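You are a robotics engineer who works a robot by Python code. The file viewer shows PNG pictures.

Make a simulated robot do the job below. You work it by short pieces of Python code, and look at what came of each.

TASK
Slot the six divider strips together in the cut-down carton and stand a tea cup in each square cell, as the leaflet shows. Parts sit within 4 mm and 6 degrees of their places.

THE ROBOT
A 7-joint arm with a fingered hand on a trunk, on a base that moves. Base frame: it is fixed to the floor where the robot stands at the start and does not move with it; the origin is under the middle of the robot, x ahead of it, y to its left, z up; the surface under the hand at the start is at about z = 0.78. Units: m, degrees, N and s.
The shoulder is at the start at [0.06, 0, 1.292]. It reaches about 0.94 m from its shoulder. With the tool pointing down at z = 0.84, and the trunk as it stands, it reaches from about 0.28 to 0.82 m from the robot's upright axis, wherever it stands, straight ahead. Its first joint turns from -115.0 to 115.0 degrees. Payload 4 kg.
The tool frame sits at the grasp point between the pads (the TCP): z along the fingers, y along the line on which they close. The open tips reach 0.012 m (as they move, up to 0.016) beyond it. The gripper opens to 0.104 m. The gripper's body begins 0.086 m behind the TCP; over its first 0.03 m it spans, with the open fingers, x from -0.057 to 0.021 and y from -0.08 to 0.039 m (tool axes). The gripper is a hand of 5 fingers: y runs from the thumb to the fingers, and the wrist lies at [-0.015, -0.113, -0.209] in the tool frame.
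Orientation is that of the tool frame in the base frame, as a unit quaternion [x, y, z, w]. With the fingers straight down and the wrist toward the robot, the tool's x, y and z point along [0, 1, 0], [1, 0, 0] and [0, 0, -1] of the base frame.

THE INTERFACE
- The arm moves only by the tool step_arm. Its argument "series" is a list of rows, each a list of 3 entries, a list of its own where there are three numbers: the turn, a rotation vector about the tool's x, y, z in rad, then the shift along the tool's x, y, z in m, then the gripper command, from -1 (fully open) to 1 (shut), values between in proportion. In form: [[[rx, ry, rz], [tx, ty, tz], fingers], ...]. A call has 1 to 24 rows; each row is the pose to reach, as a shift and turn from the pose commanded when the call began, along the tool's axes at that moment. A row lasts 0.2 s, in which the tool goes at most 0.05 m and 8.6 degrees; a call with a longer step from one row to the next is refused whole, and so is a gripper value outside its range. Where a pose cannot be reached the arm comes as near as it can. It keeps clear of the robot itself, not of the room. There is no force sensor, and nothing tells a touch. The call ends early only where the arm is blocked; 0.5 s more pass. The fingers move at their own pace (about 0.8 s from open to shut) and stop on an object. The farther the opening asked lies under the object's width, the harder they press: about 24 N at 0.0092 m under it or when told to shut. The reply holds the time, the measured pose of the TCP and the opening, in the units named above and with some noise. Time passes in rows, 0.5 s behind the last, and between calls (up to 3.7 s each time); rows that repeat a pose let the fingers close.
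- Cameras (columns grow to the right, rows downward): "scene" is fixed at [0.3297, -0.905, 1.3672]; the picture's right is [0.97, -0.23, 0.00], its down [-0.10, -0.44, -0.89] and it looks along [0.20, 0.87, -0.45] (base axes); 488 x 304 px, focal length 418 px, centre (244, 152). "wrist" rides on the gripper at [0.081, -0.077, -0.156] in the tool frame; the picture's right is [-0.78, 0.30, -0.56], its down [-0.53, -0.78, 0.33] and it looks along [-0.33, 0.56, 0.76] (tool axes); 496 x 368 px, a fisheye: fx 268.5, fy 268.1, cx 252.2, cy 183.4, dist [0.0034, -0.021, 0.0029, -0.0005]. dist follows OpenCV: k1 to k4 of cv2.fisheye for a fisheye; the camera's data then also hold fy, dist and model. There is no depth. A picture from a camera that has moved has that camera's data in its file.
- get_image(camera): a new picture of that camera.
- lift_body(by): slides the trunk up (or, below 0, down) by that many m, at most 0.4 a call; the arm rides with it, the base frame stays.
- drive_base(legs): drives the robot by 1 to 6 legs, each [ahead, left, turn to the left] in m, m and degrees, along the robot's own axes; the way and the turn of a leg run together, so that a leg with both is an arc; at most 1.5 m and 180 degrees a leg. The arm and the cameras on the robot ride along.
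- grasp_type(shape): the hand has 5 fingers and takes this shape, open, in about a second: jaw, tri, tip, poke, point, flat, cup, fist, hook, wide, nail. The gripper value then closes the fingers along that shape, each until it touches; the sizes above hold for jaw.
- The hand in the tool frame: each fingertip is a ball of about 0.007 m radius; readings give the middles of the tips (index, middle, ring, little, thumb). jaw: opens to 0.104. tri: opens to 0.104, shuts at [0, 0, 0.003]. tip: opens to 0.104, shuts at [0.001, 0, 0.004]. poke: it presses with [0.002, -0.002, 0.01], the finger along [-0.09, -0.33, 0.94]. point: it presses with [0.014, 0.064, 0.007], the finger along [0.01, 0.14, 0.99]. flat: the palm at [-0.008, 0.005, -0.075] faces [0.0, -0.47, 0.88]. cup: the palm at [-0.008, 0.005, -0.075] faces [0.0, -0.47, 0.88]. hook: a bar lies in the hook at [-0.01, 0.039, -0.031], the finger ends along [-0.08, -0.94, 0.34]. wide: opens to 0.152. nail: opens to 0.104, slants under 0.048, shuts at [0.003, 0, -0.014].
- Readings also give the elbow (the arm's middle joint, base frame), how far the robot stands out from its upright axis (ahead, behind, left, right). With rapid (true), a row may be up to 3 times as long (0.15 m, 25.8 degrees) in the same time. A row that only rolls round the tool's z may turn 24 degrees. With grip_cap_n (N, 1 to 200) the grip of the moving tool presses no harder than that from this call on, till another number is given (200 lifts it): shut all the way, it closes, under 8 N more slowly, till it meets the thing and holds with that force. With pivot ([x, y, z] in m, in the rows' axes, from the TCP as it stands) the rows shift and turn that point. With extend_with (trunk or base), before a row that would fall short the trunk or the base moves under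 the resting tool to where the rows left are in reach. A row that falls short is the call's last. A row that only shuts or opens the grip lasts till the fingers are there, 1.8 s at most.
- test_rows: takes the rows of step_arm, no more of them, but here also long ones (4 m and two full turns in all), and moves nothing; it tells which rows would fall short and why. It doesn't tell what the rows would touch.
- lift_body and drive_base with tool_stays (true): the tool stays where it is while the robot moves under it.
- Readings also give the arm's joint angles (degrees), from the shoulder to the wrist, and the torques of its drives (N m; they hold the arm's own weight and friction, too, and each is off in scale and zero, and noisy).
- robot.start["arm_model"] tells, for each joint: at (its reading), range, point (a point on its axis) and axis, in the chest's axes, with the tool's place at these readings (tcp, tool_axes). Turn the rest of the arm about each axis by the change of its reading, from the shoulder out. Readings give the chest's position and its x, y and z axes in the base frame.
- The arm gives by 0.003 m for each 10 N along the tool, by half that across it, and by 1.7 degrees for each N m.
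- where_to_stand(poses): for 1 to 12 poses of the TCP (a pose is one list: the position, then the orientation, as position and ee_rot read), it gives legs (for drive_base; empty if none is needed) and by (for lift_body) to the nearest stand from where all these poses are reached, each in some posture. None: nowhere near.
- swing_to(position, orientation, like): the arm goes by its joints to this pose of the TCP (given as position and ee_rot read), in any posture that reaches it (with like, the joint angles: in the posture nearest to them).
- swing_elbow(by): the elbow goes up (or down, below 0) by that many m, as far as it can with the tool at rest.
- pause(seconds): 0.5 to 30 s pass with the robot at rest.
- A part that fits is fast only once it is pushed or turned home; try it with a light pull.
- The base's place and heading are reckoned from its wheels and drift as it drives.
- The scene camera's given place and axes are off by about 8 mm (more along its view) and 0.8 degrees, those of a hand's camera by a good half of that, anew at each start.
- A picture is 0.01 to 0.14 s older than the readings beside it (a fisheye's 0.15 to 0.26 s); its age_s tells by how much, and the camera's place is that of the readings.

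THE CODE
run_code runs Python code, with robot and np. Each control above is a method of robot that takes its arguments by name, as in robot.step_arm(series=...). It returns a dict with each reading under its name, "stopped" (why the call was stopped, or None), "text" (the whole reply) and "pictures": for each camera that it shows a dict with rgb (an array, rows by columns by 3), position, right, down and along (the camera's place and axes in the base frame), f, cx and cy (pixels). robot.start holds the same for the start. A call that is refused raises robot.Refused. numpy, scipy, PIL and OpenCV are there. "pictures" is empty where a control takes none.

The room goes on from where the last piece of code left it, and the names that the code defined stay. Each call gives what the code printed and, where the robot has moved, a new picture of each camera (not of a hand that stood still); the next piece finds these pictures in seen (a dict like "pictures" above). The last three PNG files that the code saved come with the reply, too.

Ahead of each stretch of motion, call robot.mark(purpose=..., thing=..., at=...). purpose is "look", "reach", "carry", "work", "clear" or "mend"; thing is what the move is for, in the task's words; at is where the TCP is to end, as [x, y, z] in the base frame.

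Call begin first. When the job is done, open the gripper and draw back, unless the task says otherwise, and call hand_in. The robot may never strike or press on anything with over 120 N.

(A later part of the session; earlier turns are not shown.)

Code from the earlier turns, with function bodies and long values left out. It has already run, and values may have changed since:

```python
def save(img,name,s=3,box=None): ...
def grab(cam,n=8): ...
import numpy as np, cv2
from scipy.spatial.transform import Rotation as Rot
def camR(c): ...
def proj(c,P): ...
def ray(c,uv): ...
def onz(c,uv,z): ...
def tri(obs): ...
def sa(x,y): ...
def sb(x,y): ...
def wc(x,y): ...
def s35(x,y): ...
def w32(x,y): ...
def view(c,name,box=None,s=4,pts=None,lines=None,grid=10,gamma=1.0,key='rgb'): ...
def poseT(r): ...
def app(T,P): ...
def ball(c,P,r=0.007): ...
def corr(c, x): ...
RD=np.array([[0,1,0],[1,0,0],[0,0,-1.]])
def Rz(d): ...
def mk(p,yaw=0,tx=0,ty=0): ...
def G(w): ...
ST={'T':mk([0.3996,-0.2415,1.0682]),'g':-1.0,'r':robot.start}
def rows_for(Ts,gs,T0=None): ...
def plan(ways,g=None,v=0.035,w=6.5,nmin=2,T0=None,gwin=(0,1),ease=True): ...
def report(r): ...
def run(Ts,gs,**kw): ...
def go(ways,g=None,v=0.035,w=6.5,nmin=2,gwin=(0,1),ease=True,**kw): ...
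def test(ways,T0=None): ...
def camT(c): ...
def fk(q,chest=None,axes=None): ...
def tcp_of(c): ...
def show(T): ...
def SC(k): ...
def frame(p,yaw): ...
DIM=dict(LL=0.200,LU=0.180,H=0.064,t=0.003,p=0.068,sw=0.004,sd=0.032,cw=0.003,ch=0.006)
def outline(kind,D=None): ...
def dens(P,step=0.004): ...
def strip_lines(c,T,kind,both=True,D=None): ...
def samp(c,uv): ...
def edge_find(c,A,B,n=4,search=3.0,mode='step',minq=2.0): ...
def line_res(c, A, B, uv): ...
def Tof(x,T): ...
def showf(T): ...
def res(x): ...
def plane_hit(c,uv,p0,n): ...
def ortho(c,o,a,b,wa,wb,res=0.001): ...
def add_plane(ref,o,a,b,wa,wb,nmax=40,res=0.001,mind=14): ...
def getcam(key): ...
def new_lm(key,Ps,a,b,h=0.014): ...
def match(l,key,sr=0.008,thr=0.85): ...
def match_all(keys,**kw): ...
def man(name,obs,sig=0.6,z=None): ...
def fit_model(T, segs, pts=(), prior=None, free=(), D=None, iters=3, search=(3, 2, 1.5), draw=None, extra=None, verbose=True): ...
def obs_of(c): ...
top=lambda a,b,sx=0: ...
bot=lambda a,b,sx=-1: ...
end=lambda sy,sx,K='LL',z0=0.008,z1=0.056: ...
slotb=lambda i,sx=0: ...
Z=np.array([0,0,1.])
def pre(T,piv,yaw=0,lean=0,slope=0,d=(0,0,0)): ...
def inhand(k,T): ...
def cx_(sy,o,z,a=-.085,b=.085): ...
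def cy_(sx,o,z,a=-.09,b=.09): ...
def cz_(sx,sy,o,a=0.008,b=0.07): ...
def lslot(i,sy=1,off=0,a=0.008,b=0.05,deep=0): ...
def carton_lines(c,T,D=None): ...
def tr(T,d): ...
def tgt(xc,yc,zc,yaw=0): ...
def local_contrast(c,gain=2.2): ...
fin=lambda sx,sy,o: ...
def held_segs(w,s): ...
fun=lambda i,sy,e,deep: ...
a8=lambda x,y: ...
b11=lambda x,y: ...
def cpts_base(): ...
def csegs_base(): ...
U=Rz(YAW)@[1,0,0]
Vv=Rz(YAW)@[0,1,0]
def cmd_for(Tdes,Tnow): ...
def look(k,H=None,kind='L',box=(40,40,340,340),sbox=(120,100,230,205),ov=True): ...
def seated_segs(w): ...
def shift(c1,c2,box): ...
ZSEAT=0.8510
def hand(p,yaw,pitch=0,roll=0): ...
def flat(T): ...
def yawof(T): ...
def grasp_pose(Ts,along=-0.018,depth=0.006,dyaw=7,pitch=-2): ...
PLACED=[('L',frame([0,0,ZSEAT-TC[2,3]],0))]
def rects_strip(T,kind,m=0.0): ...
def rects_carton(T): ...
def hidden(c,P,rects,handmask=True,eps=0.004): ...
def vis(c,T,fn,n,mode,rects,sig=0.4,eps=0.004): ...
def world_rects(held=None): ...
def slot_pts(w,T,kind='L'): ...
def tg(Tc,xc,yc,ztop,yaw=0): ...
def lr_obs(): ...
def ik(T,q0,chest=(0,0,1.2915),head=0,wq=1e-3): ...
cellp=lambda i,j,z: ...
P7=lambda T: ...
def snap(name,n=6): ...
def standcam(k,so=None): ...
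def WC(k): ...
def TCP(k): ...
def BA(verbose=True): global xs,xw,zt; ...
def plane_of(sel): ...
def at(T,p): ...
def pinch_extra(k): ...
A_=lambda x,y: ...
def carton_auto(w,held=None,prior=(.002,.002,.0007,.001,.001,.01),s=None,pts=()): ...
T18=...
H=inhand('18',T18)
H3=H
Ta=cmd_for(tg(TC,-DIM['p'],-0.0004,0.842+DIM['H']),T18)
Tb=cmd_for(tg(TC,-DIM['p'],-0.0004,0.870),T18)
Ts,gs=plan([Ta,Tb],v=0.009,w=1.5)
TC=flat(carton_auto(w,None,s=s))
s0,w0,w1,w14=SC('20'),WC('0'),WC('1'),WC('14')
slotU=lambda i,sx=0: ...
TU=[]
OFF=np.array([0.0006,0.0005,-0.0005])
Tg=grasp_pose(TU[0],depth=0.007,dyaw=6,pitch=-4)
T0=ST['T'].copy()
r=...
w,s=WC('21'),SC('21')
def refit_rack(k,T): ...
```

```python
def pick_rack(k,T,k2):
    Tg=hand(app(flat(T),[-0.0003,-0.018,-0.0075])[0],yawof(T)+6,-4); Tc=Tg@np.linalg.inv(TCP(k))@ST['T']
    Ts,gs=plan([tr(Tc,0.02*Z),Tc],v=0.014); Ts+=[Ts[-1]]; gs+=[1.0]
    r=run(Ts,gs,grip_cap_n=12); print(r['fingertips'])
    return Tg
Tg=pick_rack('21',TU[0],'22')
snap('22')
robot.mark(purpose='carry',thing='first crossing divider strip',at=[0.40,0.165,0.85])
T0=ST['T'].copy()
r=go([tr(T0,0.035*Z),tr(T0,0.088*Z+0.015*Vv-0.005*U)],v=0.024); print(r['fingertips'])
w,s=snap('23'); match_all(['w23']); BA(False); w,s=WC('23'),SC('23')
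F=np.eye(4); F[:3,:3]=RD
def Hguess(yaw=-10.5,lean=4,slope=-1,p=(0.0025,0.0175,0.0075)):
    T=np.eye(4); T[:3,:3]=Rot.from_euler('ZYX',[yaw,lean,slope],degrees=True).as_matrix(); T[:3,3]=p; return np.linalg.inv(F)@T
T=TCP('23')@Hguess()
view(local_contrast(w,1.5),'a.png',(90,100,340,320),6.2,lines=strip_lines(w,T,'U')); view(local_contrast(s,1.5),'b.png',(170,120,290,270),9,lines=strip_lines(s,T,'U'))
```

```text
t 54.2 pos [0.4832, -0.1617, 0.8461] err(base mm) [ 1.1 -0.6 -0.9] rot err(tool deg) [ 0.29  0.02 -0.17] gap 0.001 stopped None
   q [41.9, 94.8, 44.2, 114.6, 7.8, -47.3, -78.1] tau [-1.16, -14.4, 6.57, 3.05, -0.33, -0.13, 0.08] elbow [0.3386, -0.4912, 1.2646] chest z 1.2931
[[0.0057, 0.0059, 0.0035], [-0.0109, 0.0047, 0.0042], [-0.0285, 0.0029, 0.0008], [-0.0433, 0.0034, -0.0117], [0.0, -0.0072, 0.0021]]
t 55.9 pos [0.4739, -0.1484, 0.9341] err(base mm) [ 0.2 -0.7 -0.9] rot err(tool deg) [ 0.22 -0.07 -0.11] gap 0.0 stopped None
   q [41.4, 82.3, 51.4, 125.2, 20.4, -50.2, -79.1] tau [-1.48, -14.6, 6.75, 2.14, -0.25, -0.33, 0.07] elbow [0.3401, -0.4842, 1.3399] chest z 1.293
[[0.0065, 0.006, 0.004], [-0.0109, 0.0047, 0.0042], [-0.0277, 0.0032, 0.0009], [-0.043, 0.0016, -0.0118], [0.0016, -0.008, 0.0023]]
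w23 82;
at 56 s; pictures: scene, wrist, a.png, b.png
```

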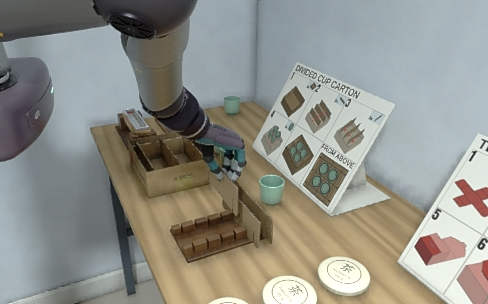

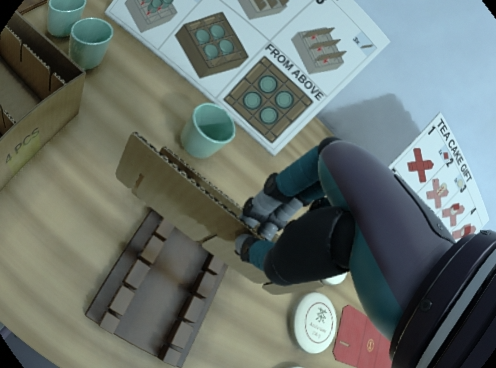

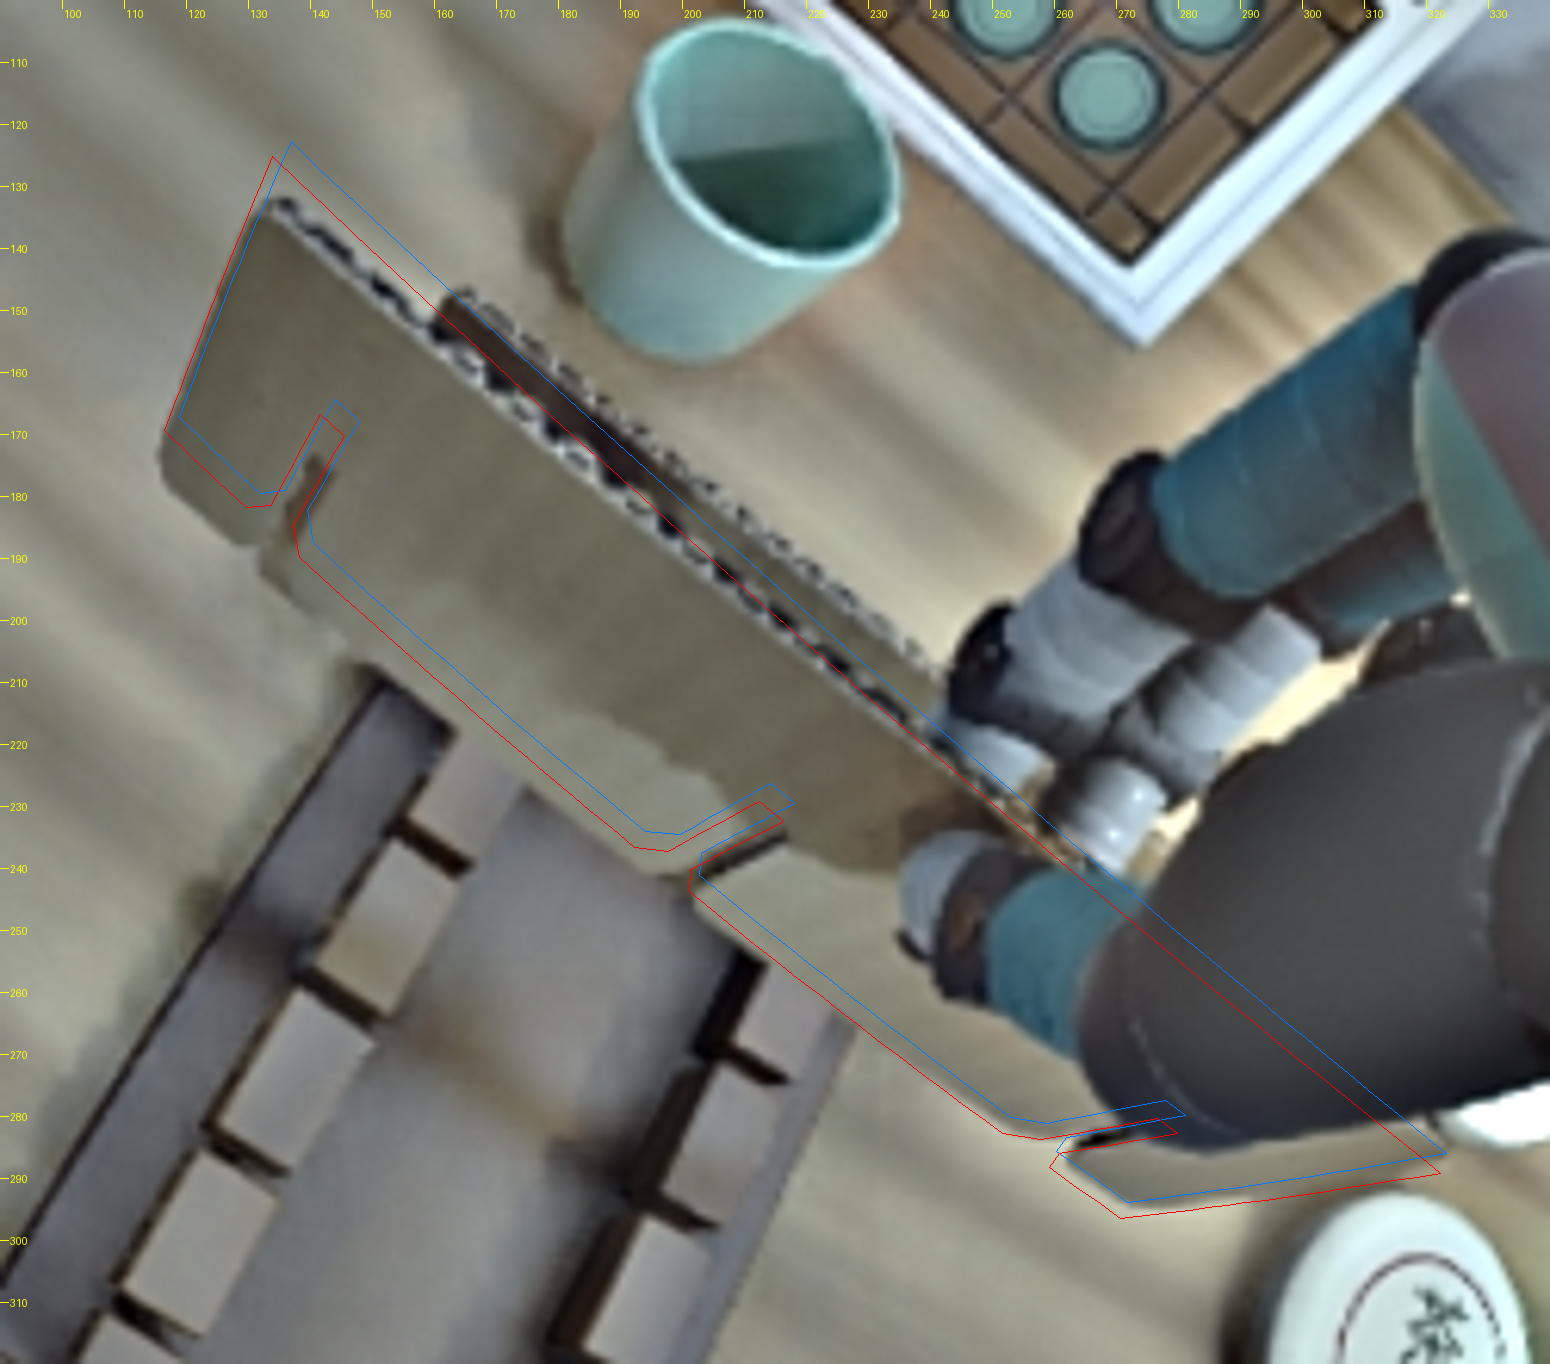

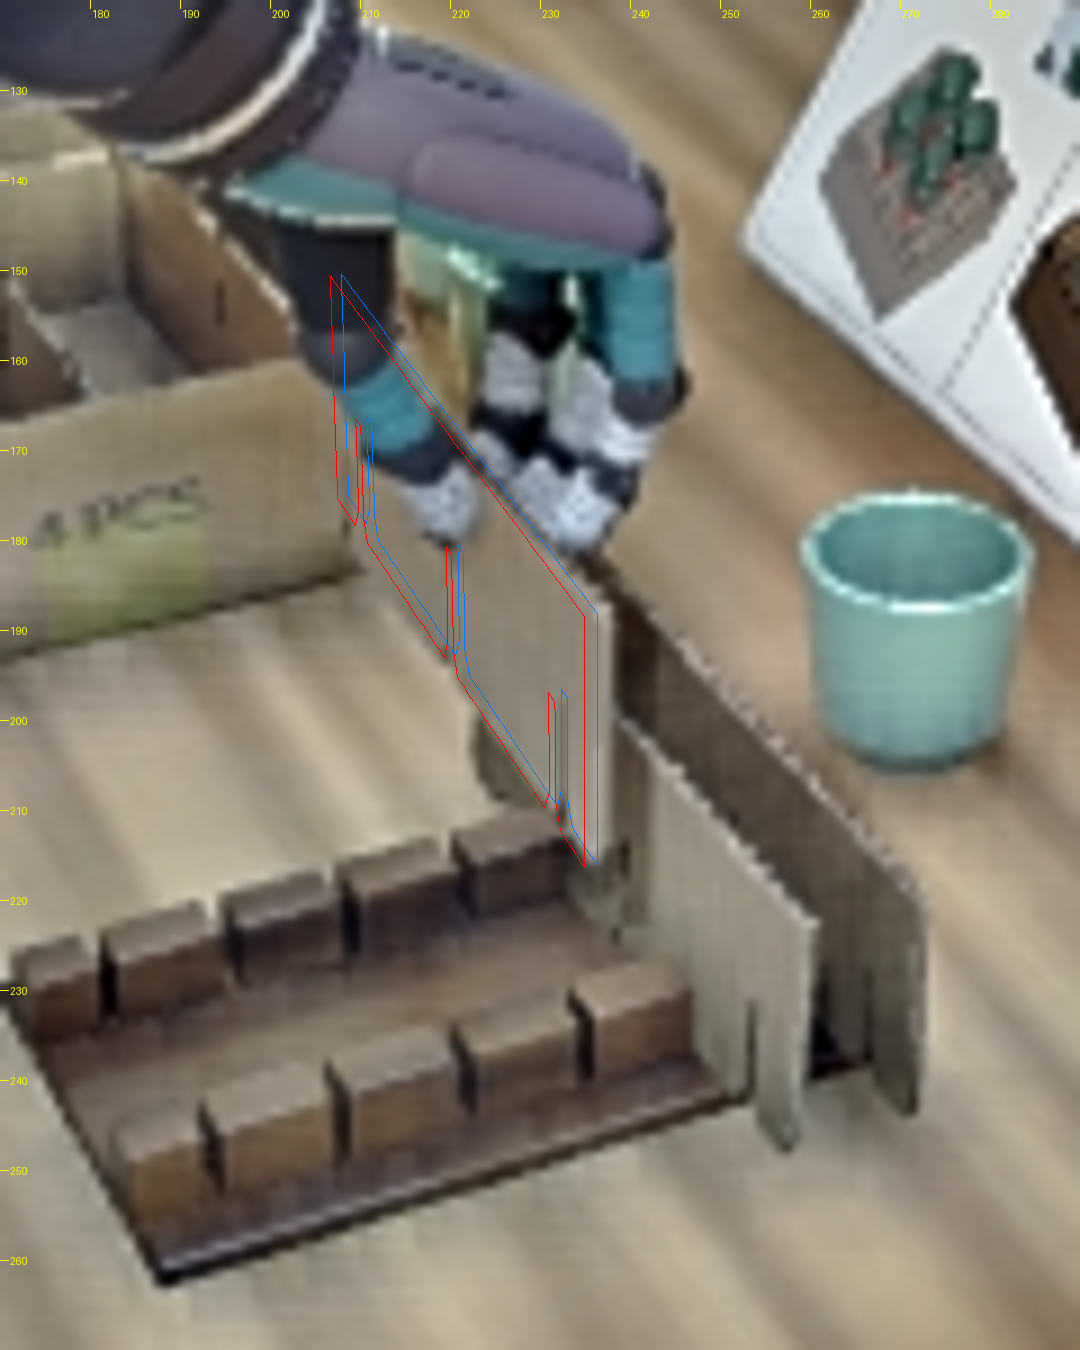

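```python
slotw=lambda i,side,sx=0:(lambda D:[[sx*D['t']/2,i*D['p']+side*D['sw']/2,-D['H']+D['sd']-0.003],[sx*D['t']/2,i*D['p']+side*D['sw']/2,-D['H']+0.009]])
def held_segsU(w,bottom=True):
    sg=[(w,top(.085,.02),5,'tex'),(w,end(1,-1,'LU',z1=.055),3,'step'),(w,end(-1,-1,'LU',z0=.012,z1=.056),3,'step'),(w,slotw(0,-1),2,'dark',.5)]
    if bottom: sg+=[(w,bot(.087,.078),1,'step'),(w,bot(.062,.01),4,'step'),(w,bot(-.01,-.062),4,'step'),(w,bot(-.078,-.087),1,'step')]
    return sg
cU=lambda sy,z,sx=0:(lambda D:[sx*D['t']/2,sy*(D['LU']/2-(.003 if z==0 else .001)),-z*(D['H']-.001)])
B_=lambda x,y:np.array((90+x/6.2,100+y/6.2))
pts=[(w,cU(1,0),B_(285,205),1),(w,cU(1,1,-1),B_(163,475),1.2),(w,cU(-1,1,-1),B_(1135,1203),1.2),(w,slotU(1,-1),B_(322,460),1.2),(s,cU(-1,0),np.array((237,188.5)),1),(s,cU(-1,1),np.array((236.8,215)),1)]
T,_=fit_model(T,[],pts,prior=[.002,.002,.002,.06,.1,.1],iters=1,extra=pinch_extra('23'))
T23,D=fit_model(T,held_segsU(w)+[(s,end(-1,1,'LU',z1=.025),2,'step'),(s,bot(-.01,-.06),2,'step')],prior=[.002,.002,.002,.03,.03,.03],extra=pinch_extra('23'),free=[('LU',.001)]); H4=inhand('23',T23)
view(local_contrast(w,1.5),'a.png',(90,100,340,320),6.2,lines=strip_lines(w,T23,'U'),pts=obs_of(w))
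Tt=tr(tg(TC,0,0,0.870+DIM['H'],90)@np.linalg.inv(H4),-OFF); print(show(Tt))
T0=ST['T'].copy()
Tm=hand(0.5*T0[:3,3]+0.5*Tt[:3,3]+[0.01,0,0.018],62,-4)
Ts,gs=plan([Tm,Tt],v=0.04,w=7.5); print(len(Ts)); print(robot.test_rows(series=rows_for(Ts[:24],gs[:24]))['text'].split('\n')[0])
```

```text
[ 0.4702 -0.1313  0.9386] yaw, lean(about y), slope(about x) [10.41  1.24 -1.33] sd mm [0.61 0.8  1.22] deg [0.75 0.96 0.61] {}
  res px {} rest [-0.1  0.  -0.4 -0.5  0.2  0.4  0.1 -0.1  0.1 -1.   0.4  0.8  0.1]
[ 0.4701 -0.1316  0.9393] yaw, lean(about y), slope(about x) [10.5   1.98 -1.24] sd mm [0.49 0.49 0.65] deg [0.51 0.28 0.24] {'LU': (np.float64(182.79), np.float64(0.59))}
  res px {0: [-0.0, -0.6, 0.0, 0.0, 0.6], 1: [-0.1, -0.1, 0.2], 2: [-0.1, 0.0], 3: [-0.1, 0.2], 4: [-0.1], 5: [0.5, 0.1, 0.1, -0.0], 6: [0.1, -0.1, -0.1, -0.1], 7: [-0.2], 8: [0.2, 0.1], 9: [0.0]} rest [0.6]
in hand (level hand axes): [0.0023 0.016  0.0069] yaw, lean(about y), slope(about x) [-8.17  5.63 -1.57]
[0.3971 0.164  0.9287] yaw,pitch,roll [110.63  -5.79   0.76]
17
every row is in reach
at 56 s; pictures: scene, wrist, a.png
```

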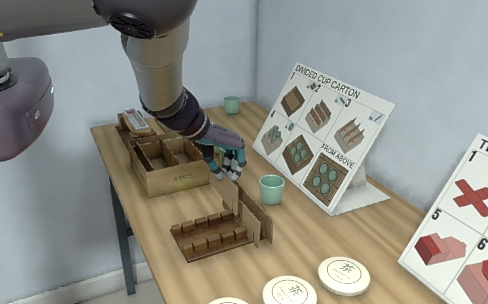

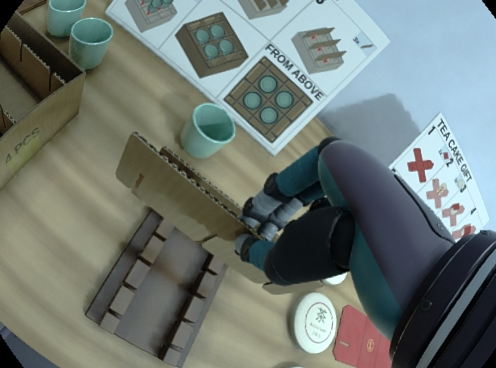

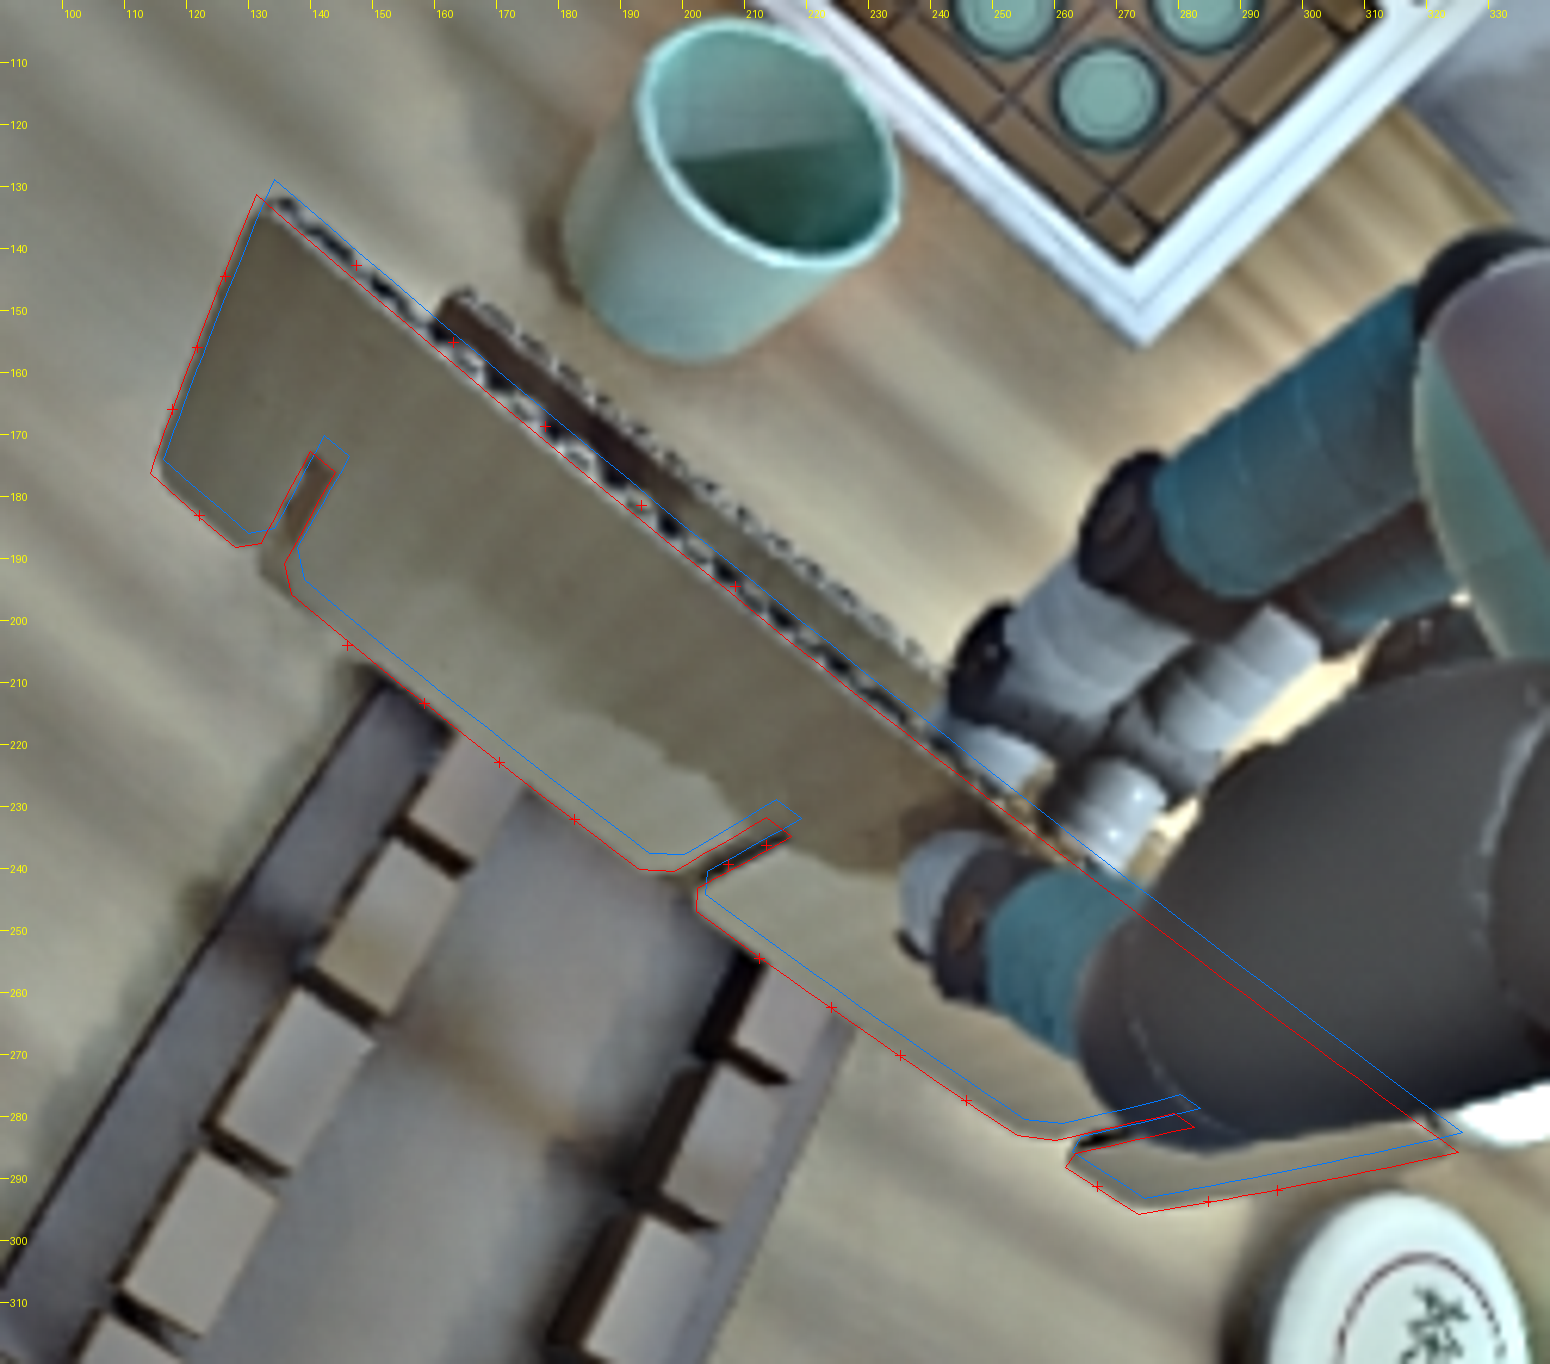

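```python
r=run(Ts,gs); print(r['fingertips'])
def lookU(k,H,box=(40,60,360,368)):
    w,s=snap(k); match_all(['w'+k]); BA(False); w,s=WC(k),SC(k); print('TCP',show(TCP(k)),'| cmd',show(ST['T']))
    L=carton_lines(w,TC)[:2]+sum([strip_lines(w,TC@T_,kk,both=False) for kk,T_ in PLACED],[]); L=[(a,(0,255,0)) for a,_ in L]; Ls=carton_lines(s,TC)[:1]
    if H is not None:
        T=TCP(k)@H; print('rel carton (if unslipped)',showf(np.linalg.inv(TC)@T)); L=L+strip_lines(w,T,'U'); Ls=Ls+strip_lines(s,T,'U')
    z=1560/max(box[2]-box[0],box[3]-box[1])
    view(local_contrast(w),'a.png',box,z,lines=L); view(local_contrast(w),'b.png',box,z); view(local_contrast(s,1.6),'c.png',(120,100,230,205),12,lines=Ls)
    return w,s
w,s=lookU('24',H4)
```

```text
t 60.3 pos [0.3984, 0.1624, 0.9277] err(base mm) [ 1.3 -1.6 -1. ] rot err(tool deg) [0.05 0.05 0.14] gap 0.0 stopped None
   q [-12.8, 74.0, 36.6, 86.2, 20.3, 23.0, -105.7] tau [-0.59, -19.4, 6.23, -1.45, 0.73, 0.31, 0.05] elbow [0.4084, -0.1846, 1.3904] chest z 1.2922
[[0.0065, 0.006, 0.0042], [-0.0109, 0.0034, 0.0046], [-0.0277, 0.0032, 0.0009], [-0.043, 0.0016, -0.0118], [0.0002, -0.0074, 0.0023]]
w24 3; 
TCP [0.3984 0.1644 0.9284] yaw,pitch,roll [110.47  -5.89   0.94] | cmd [0.3971 0.164  0.9287] yaw,pitch,roll [110.63  -5.79   0.76]
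rel carton (if unslipped) [ 0.0007 -0.0002  0.1538] yaw, lean(about y), slope(about x) [89.86 -0.07  0.19]
at 60 s; pictures: scene, wrist, a.png, b.png, c.png
```

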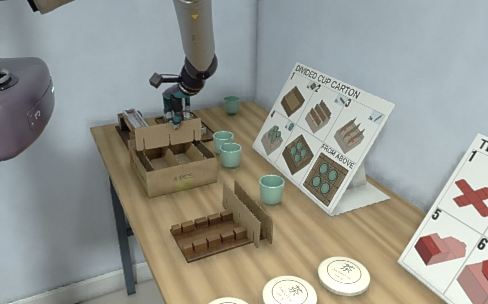

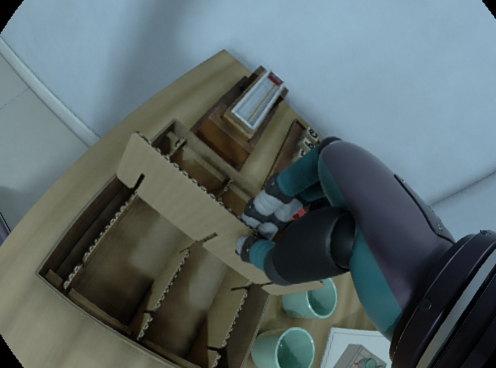

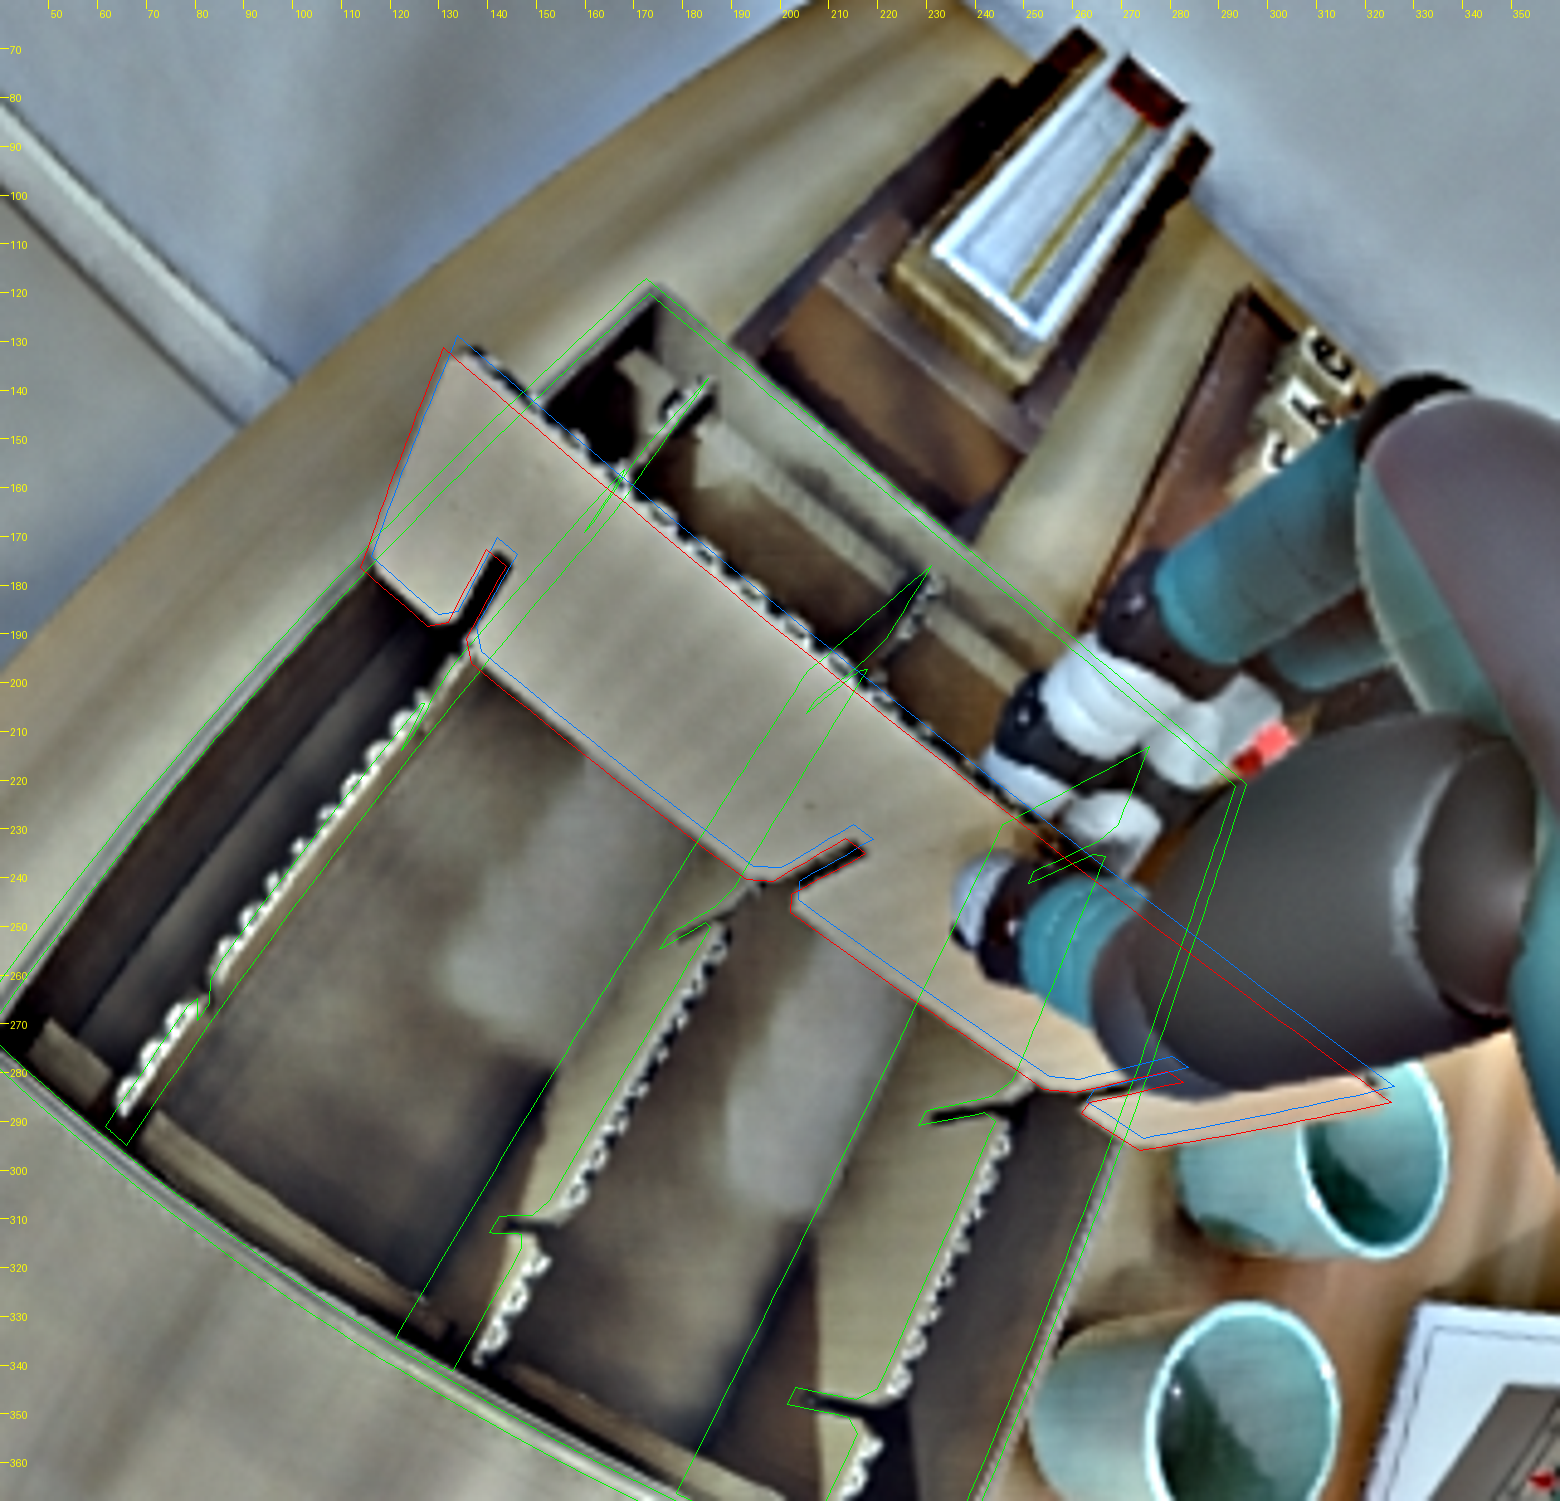

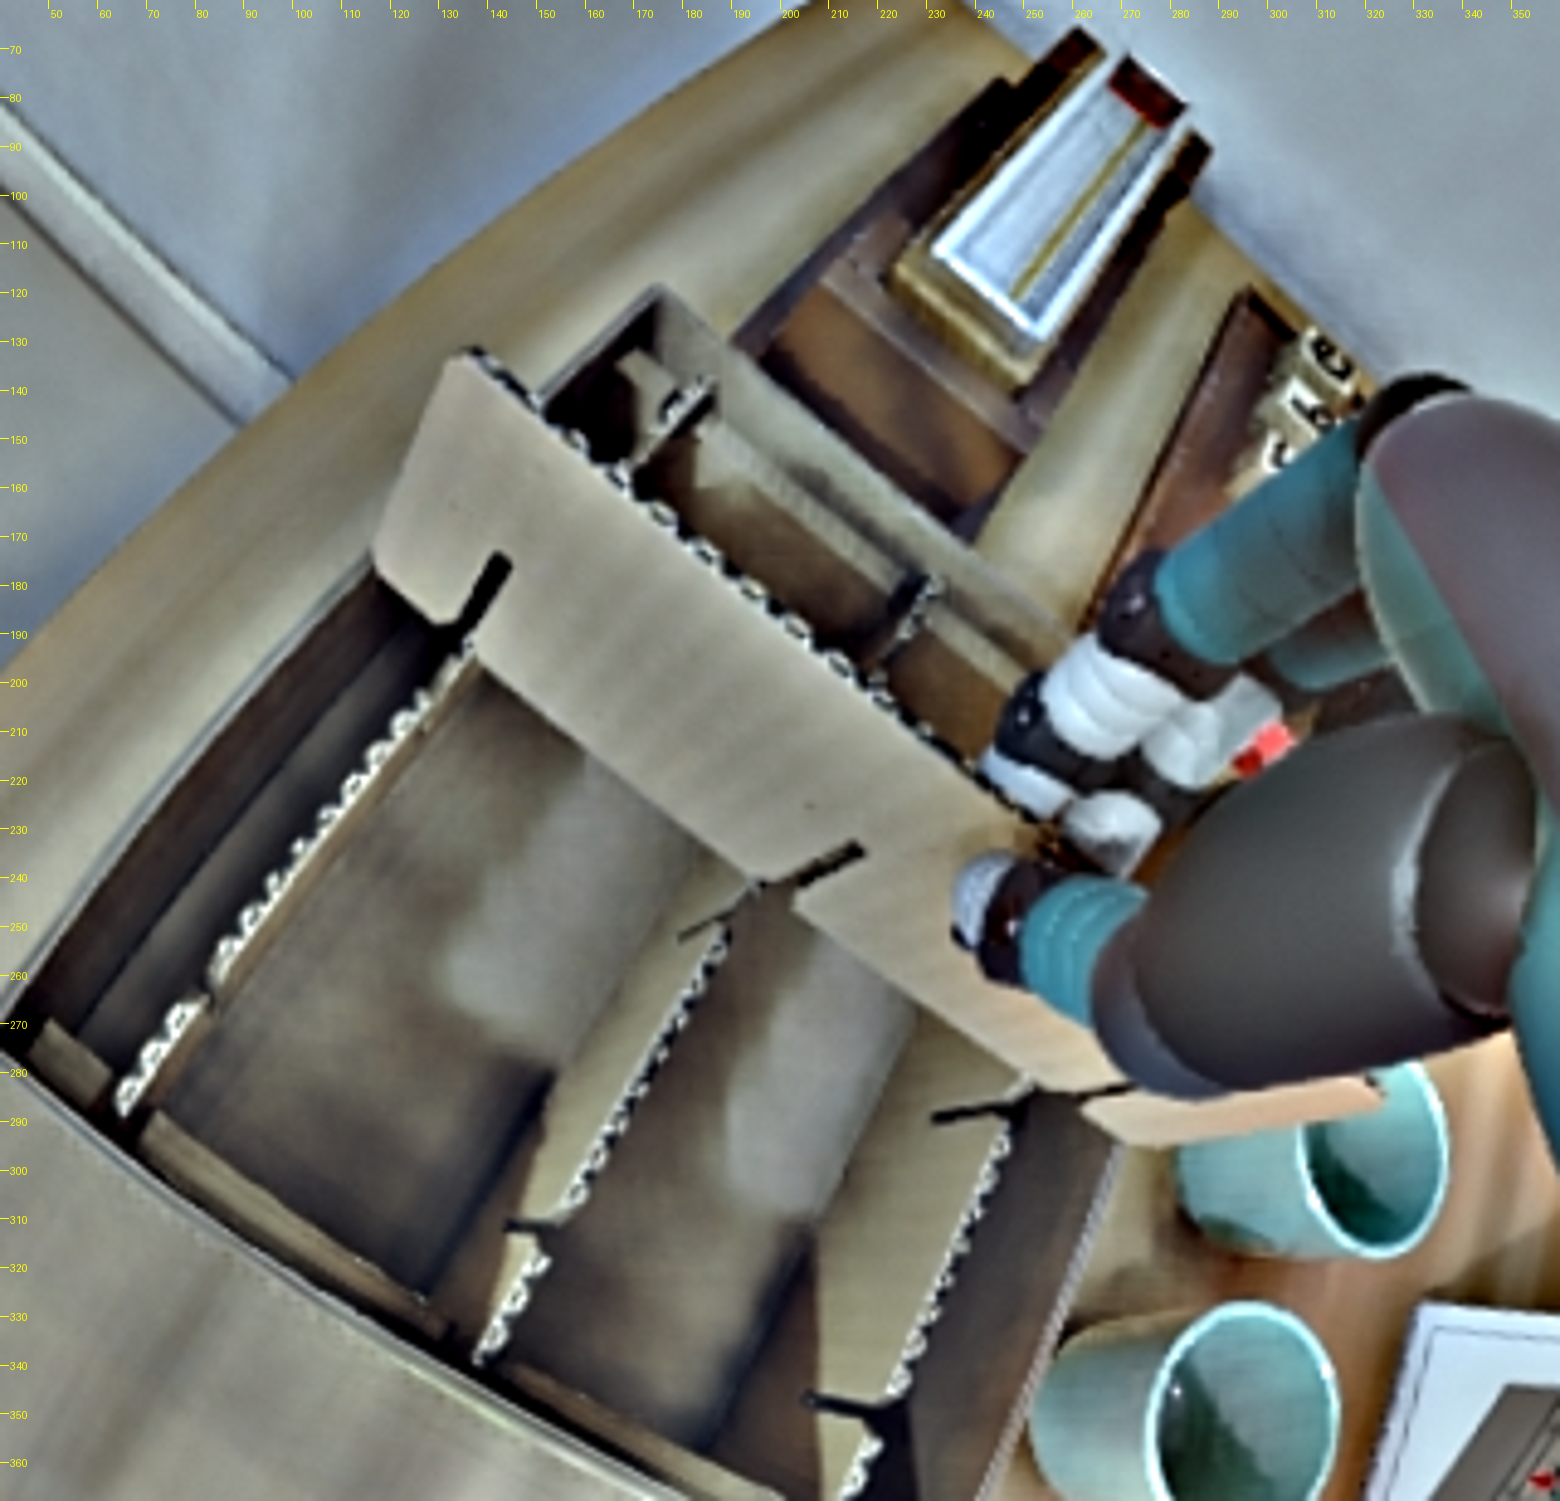

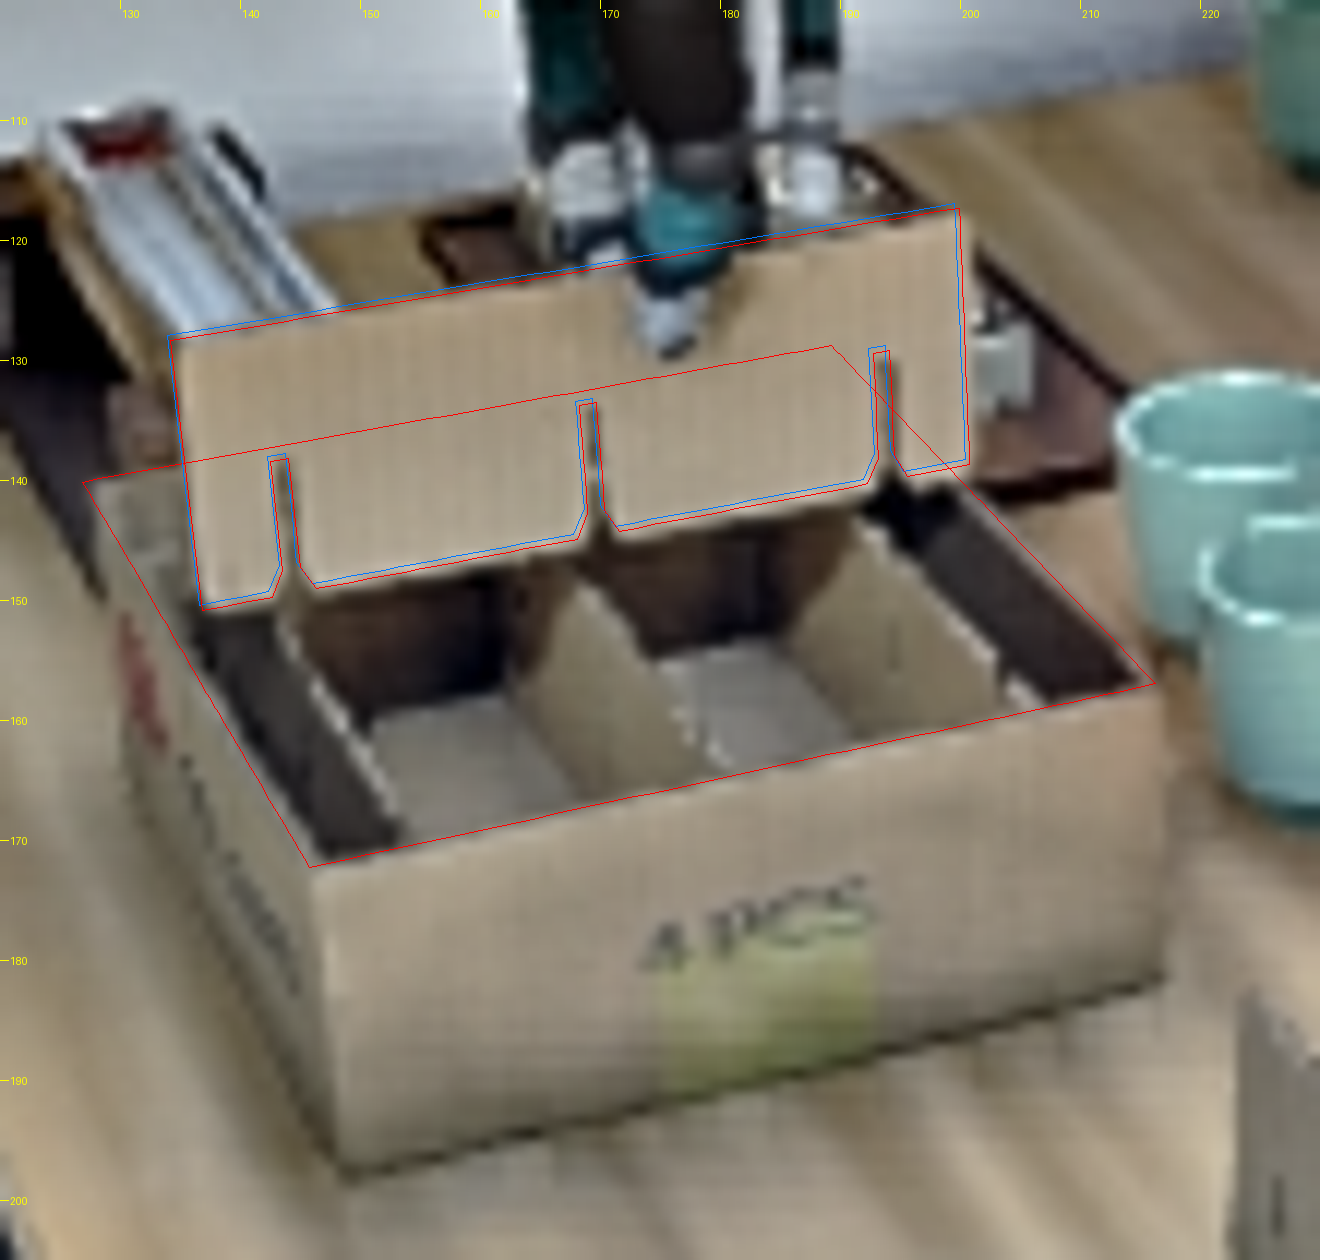

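```python
DIM['sw']=0.0037
def lowslot(i,j,sx=0): return lambda D:[i*D['p']+sx*D['t']/2,j*D['p'],ZSEAT-TC[2,3]-D['sd']]
def fitU(k,H,scene=True):
    w,s=WC(k),SC(k); T=TCP(k)@H; sg=held_segsU(w)
    T,_=fit_model(T,sg,prior=[.001,.001,.001,.03,.03,.012],extra=pinch_extra(k),verbose=False)
    if scene:
        # the scene camera tells the slope only: measure the lower edge's direction in its picture
        A,B=app(T,[[-.0015,.087,-DIM['H']],[-.0015,-.087,-DIM['H']]]); ob=[]
        for a,b in[(.062,.01),(-.01,-.062),(.087,.078),(-.078,-.087)]: ob+=edge_find(s,*app(T,bot(a,b)(DIM)),n=3 if abs(a-b)>.02 else 1,search=2)
        uvs=np.array([o[0] for o in ob])
        def ex(T,D):
            A,B=app(T,[[-.0015,.087,-D['H']],[-.0015,-.087,-D['H']]]); rr=np.array([line_res(s,A,B,uv) for uv in uvs]); return list(pinch_extra(k)(T,D))+list((rr-rr.mean())/0.3)+[rr.mean()/1.0]
    else: ex=pinch_extra(k)
    T,_=fit_model(T,sg,prior=[.001,.001,.001,.03,.03,.03],extra=ex,search=(1.5,1.5),iters=2)
    return T,inhand(k,T)
T24,H=fitU('24',H4); ps=obs_of(w)
C_=lambda x,y:np.array((40+x/4.875,60+y/4.875))
pts=[(w,lowslot(0,0,-1),C_(680,938),.6),(w,lowslot(1,0,-1),C_(933,1118),.6),(w,lowslot(1,-1,-1),C_(805,1398),.6),(w,lowslot(0,-1,-1),C_(507,1225),.6),(w,fin(-1,1,0),C_(657,299),1)]
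TCw=carton_auto(w,('U',T24),pts=pts); print('rel carton',showf(np.linalg.inv(TCw)@T24),'\n rel old',showf(np.linalg.inv(TC)@T24))
view(local_contrast(w),'a.png',(40,100,340,368),5.3,lines=[(a,(0,255,0)) for a,_ in carton_lines(w,TCw)[:2]+sum([strip_lines(w,TCw@T_,kk,both=False) for kk,T_ in PLACED],[])]+strip_lines(w,T24,'U'),pts=ps+obs_of(w))
```

```text
[0.3838 0.1609 0.936 ] yaw, lean(about y), slope(about x) [102.14  -0.25   0.78] sd mm [0.3  0.34 0.42] deg [0.33 0.22 0.2 ] {}
  res px {0: [-0.2, -0.6, 0.2, 0.0, 0.3], 1: [-0.0, -0.1, 0.0], 2: [-0.5, 0.0, 0.0], 3: [0.1, 0.3], 4: [0.3], 5: [0.2, 0.0, 0.0, 0.0], 6: [-0.1, -0.1, -0.1, -0.1], 7: [0.0]} rest [ 0.2 -0.3  0.1  0.1  0.1  0.1 -0.3  0.1  0.   0.9]
in hand (level hand axes): [0.0025 0.015  0.0071] yaw, lean(about y), slope(about x) [-8.46  5.44 -1.01]
[0.3848 0.1623 0.7808] yaw, lean(about y), slope(about x) [12.7  -0.01 -0.02] sd mm [0.37 0.21 0.81] deg [0.06 0.06 0.2 ] {}
  res px {0: [-0.1], 1: [-0.2], 2: [-0.6], 3: [0.1], 4: [0.2], 5: [0.9], 6: [0.8], 7: [0.7], 8: [-0.2], 9: [0.0], 10: [-0.3], 11: [0.5], 12: [0.6], 13: [0.6], 14: [], 15: [], 16: []} rest [-1.4  2.9 -0.3  0.6 -0.2 -0.8  0.9  0.9  0.4  0.4]
rel carton [-0.0013 -0.0013  0.1552] yaw, lean(about y), slope(about x) [89.44 -0.27  0.8 ] 
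 rel old [0.0016 0.0001 0.1541] yaw, lean(about y), slope(about x) [89.56 -0.25  0.78]
at 60 s; pictures: a.png
```

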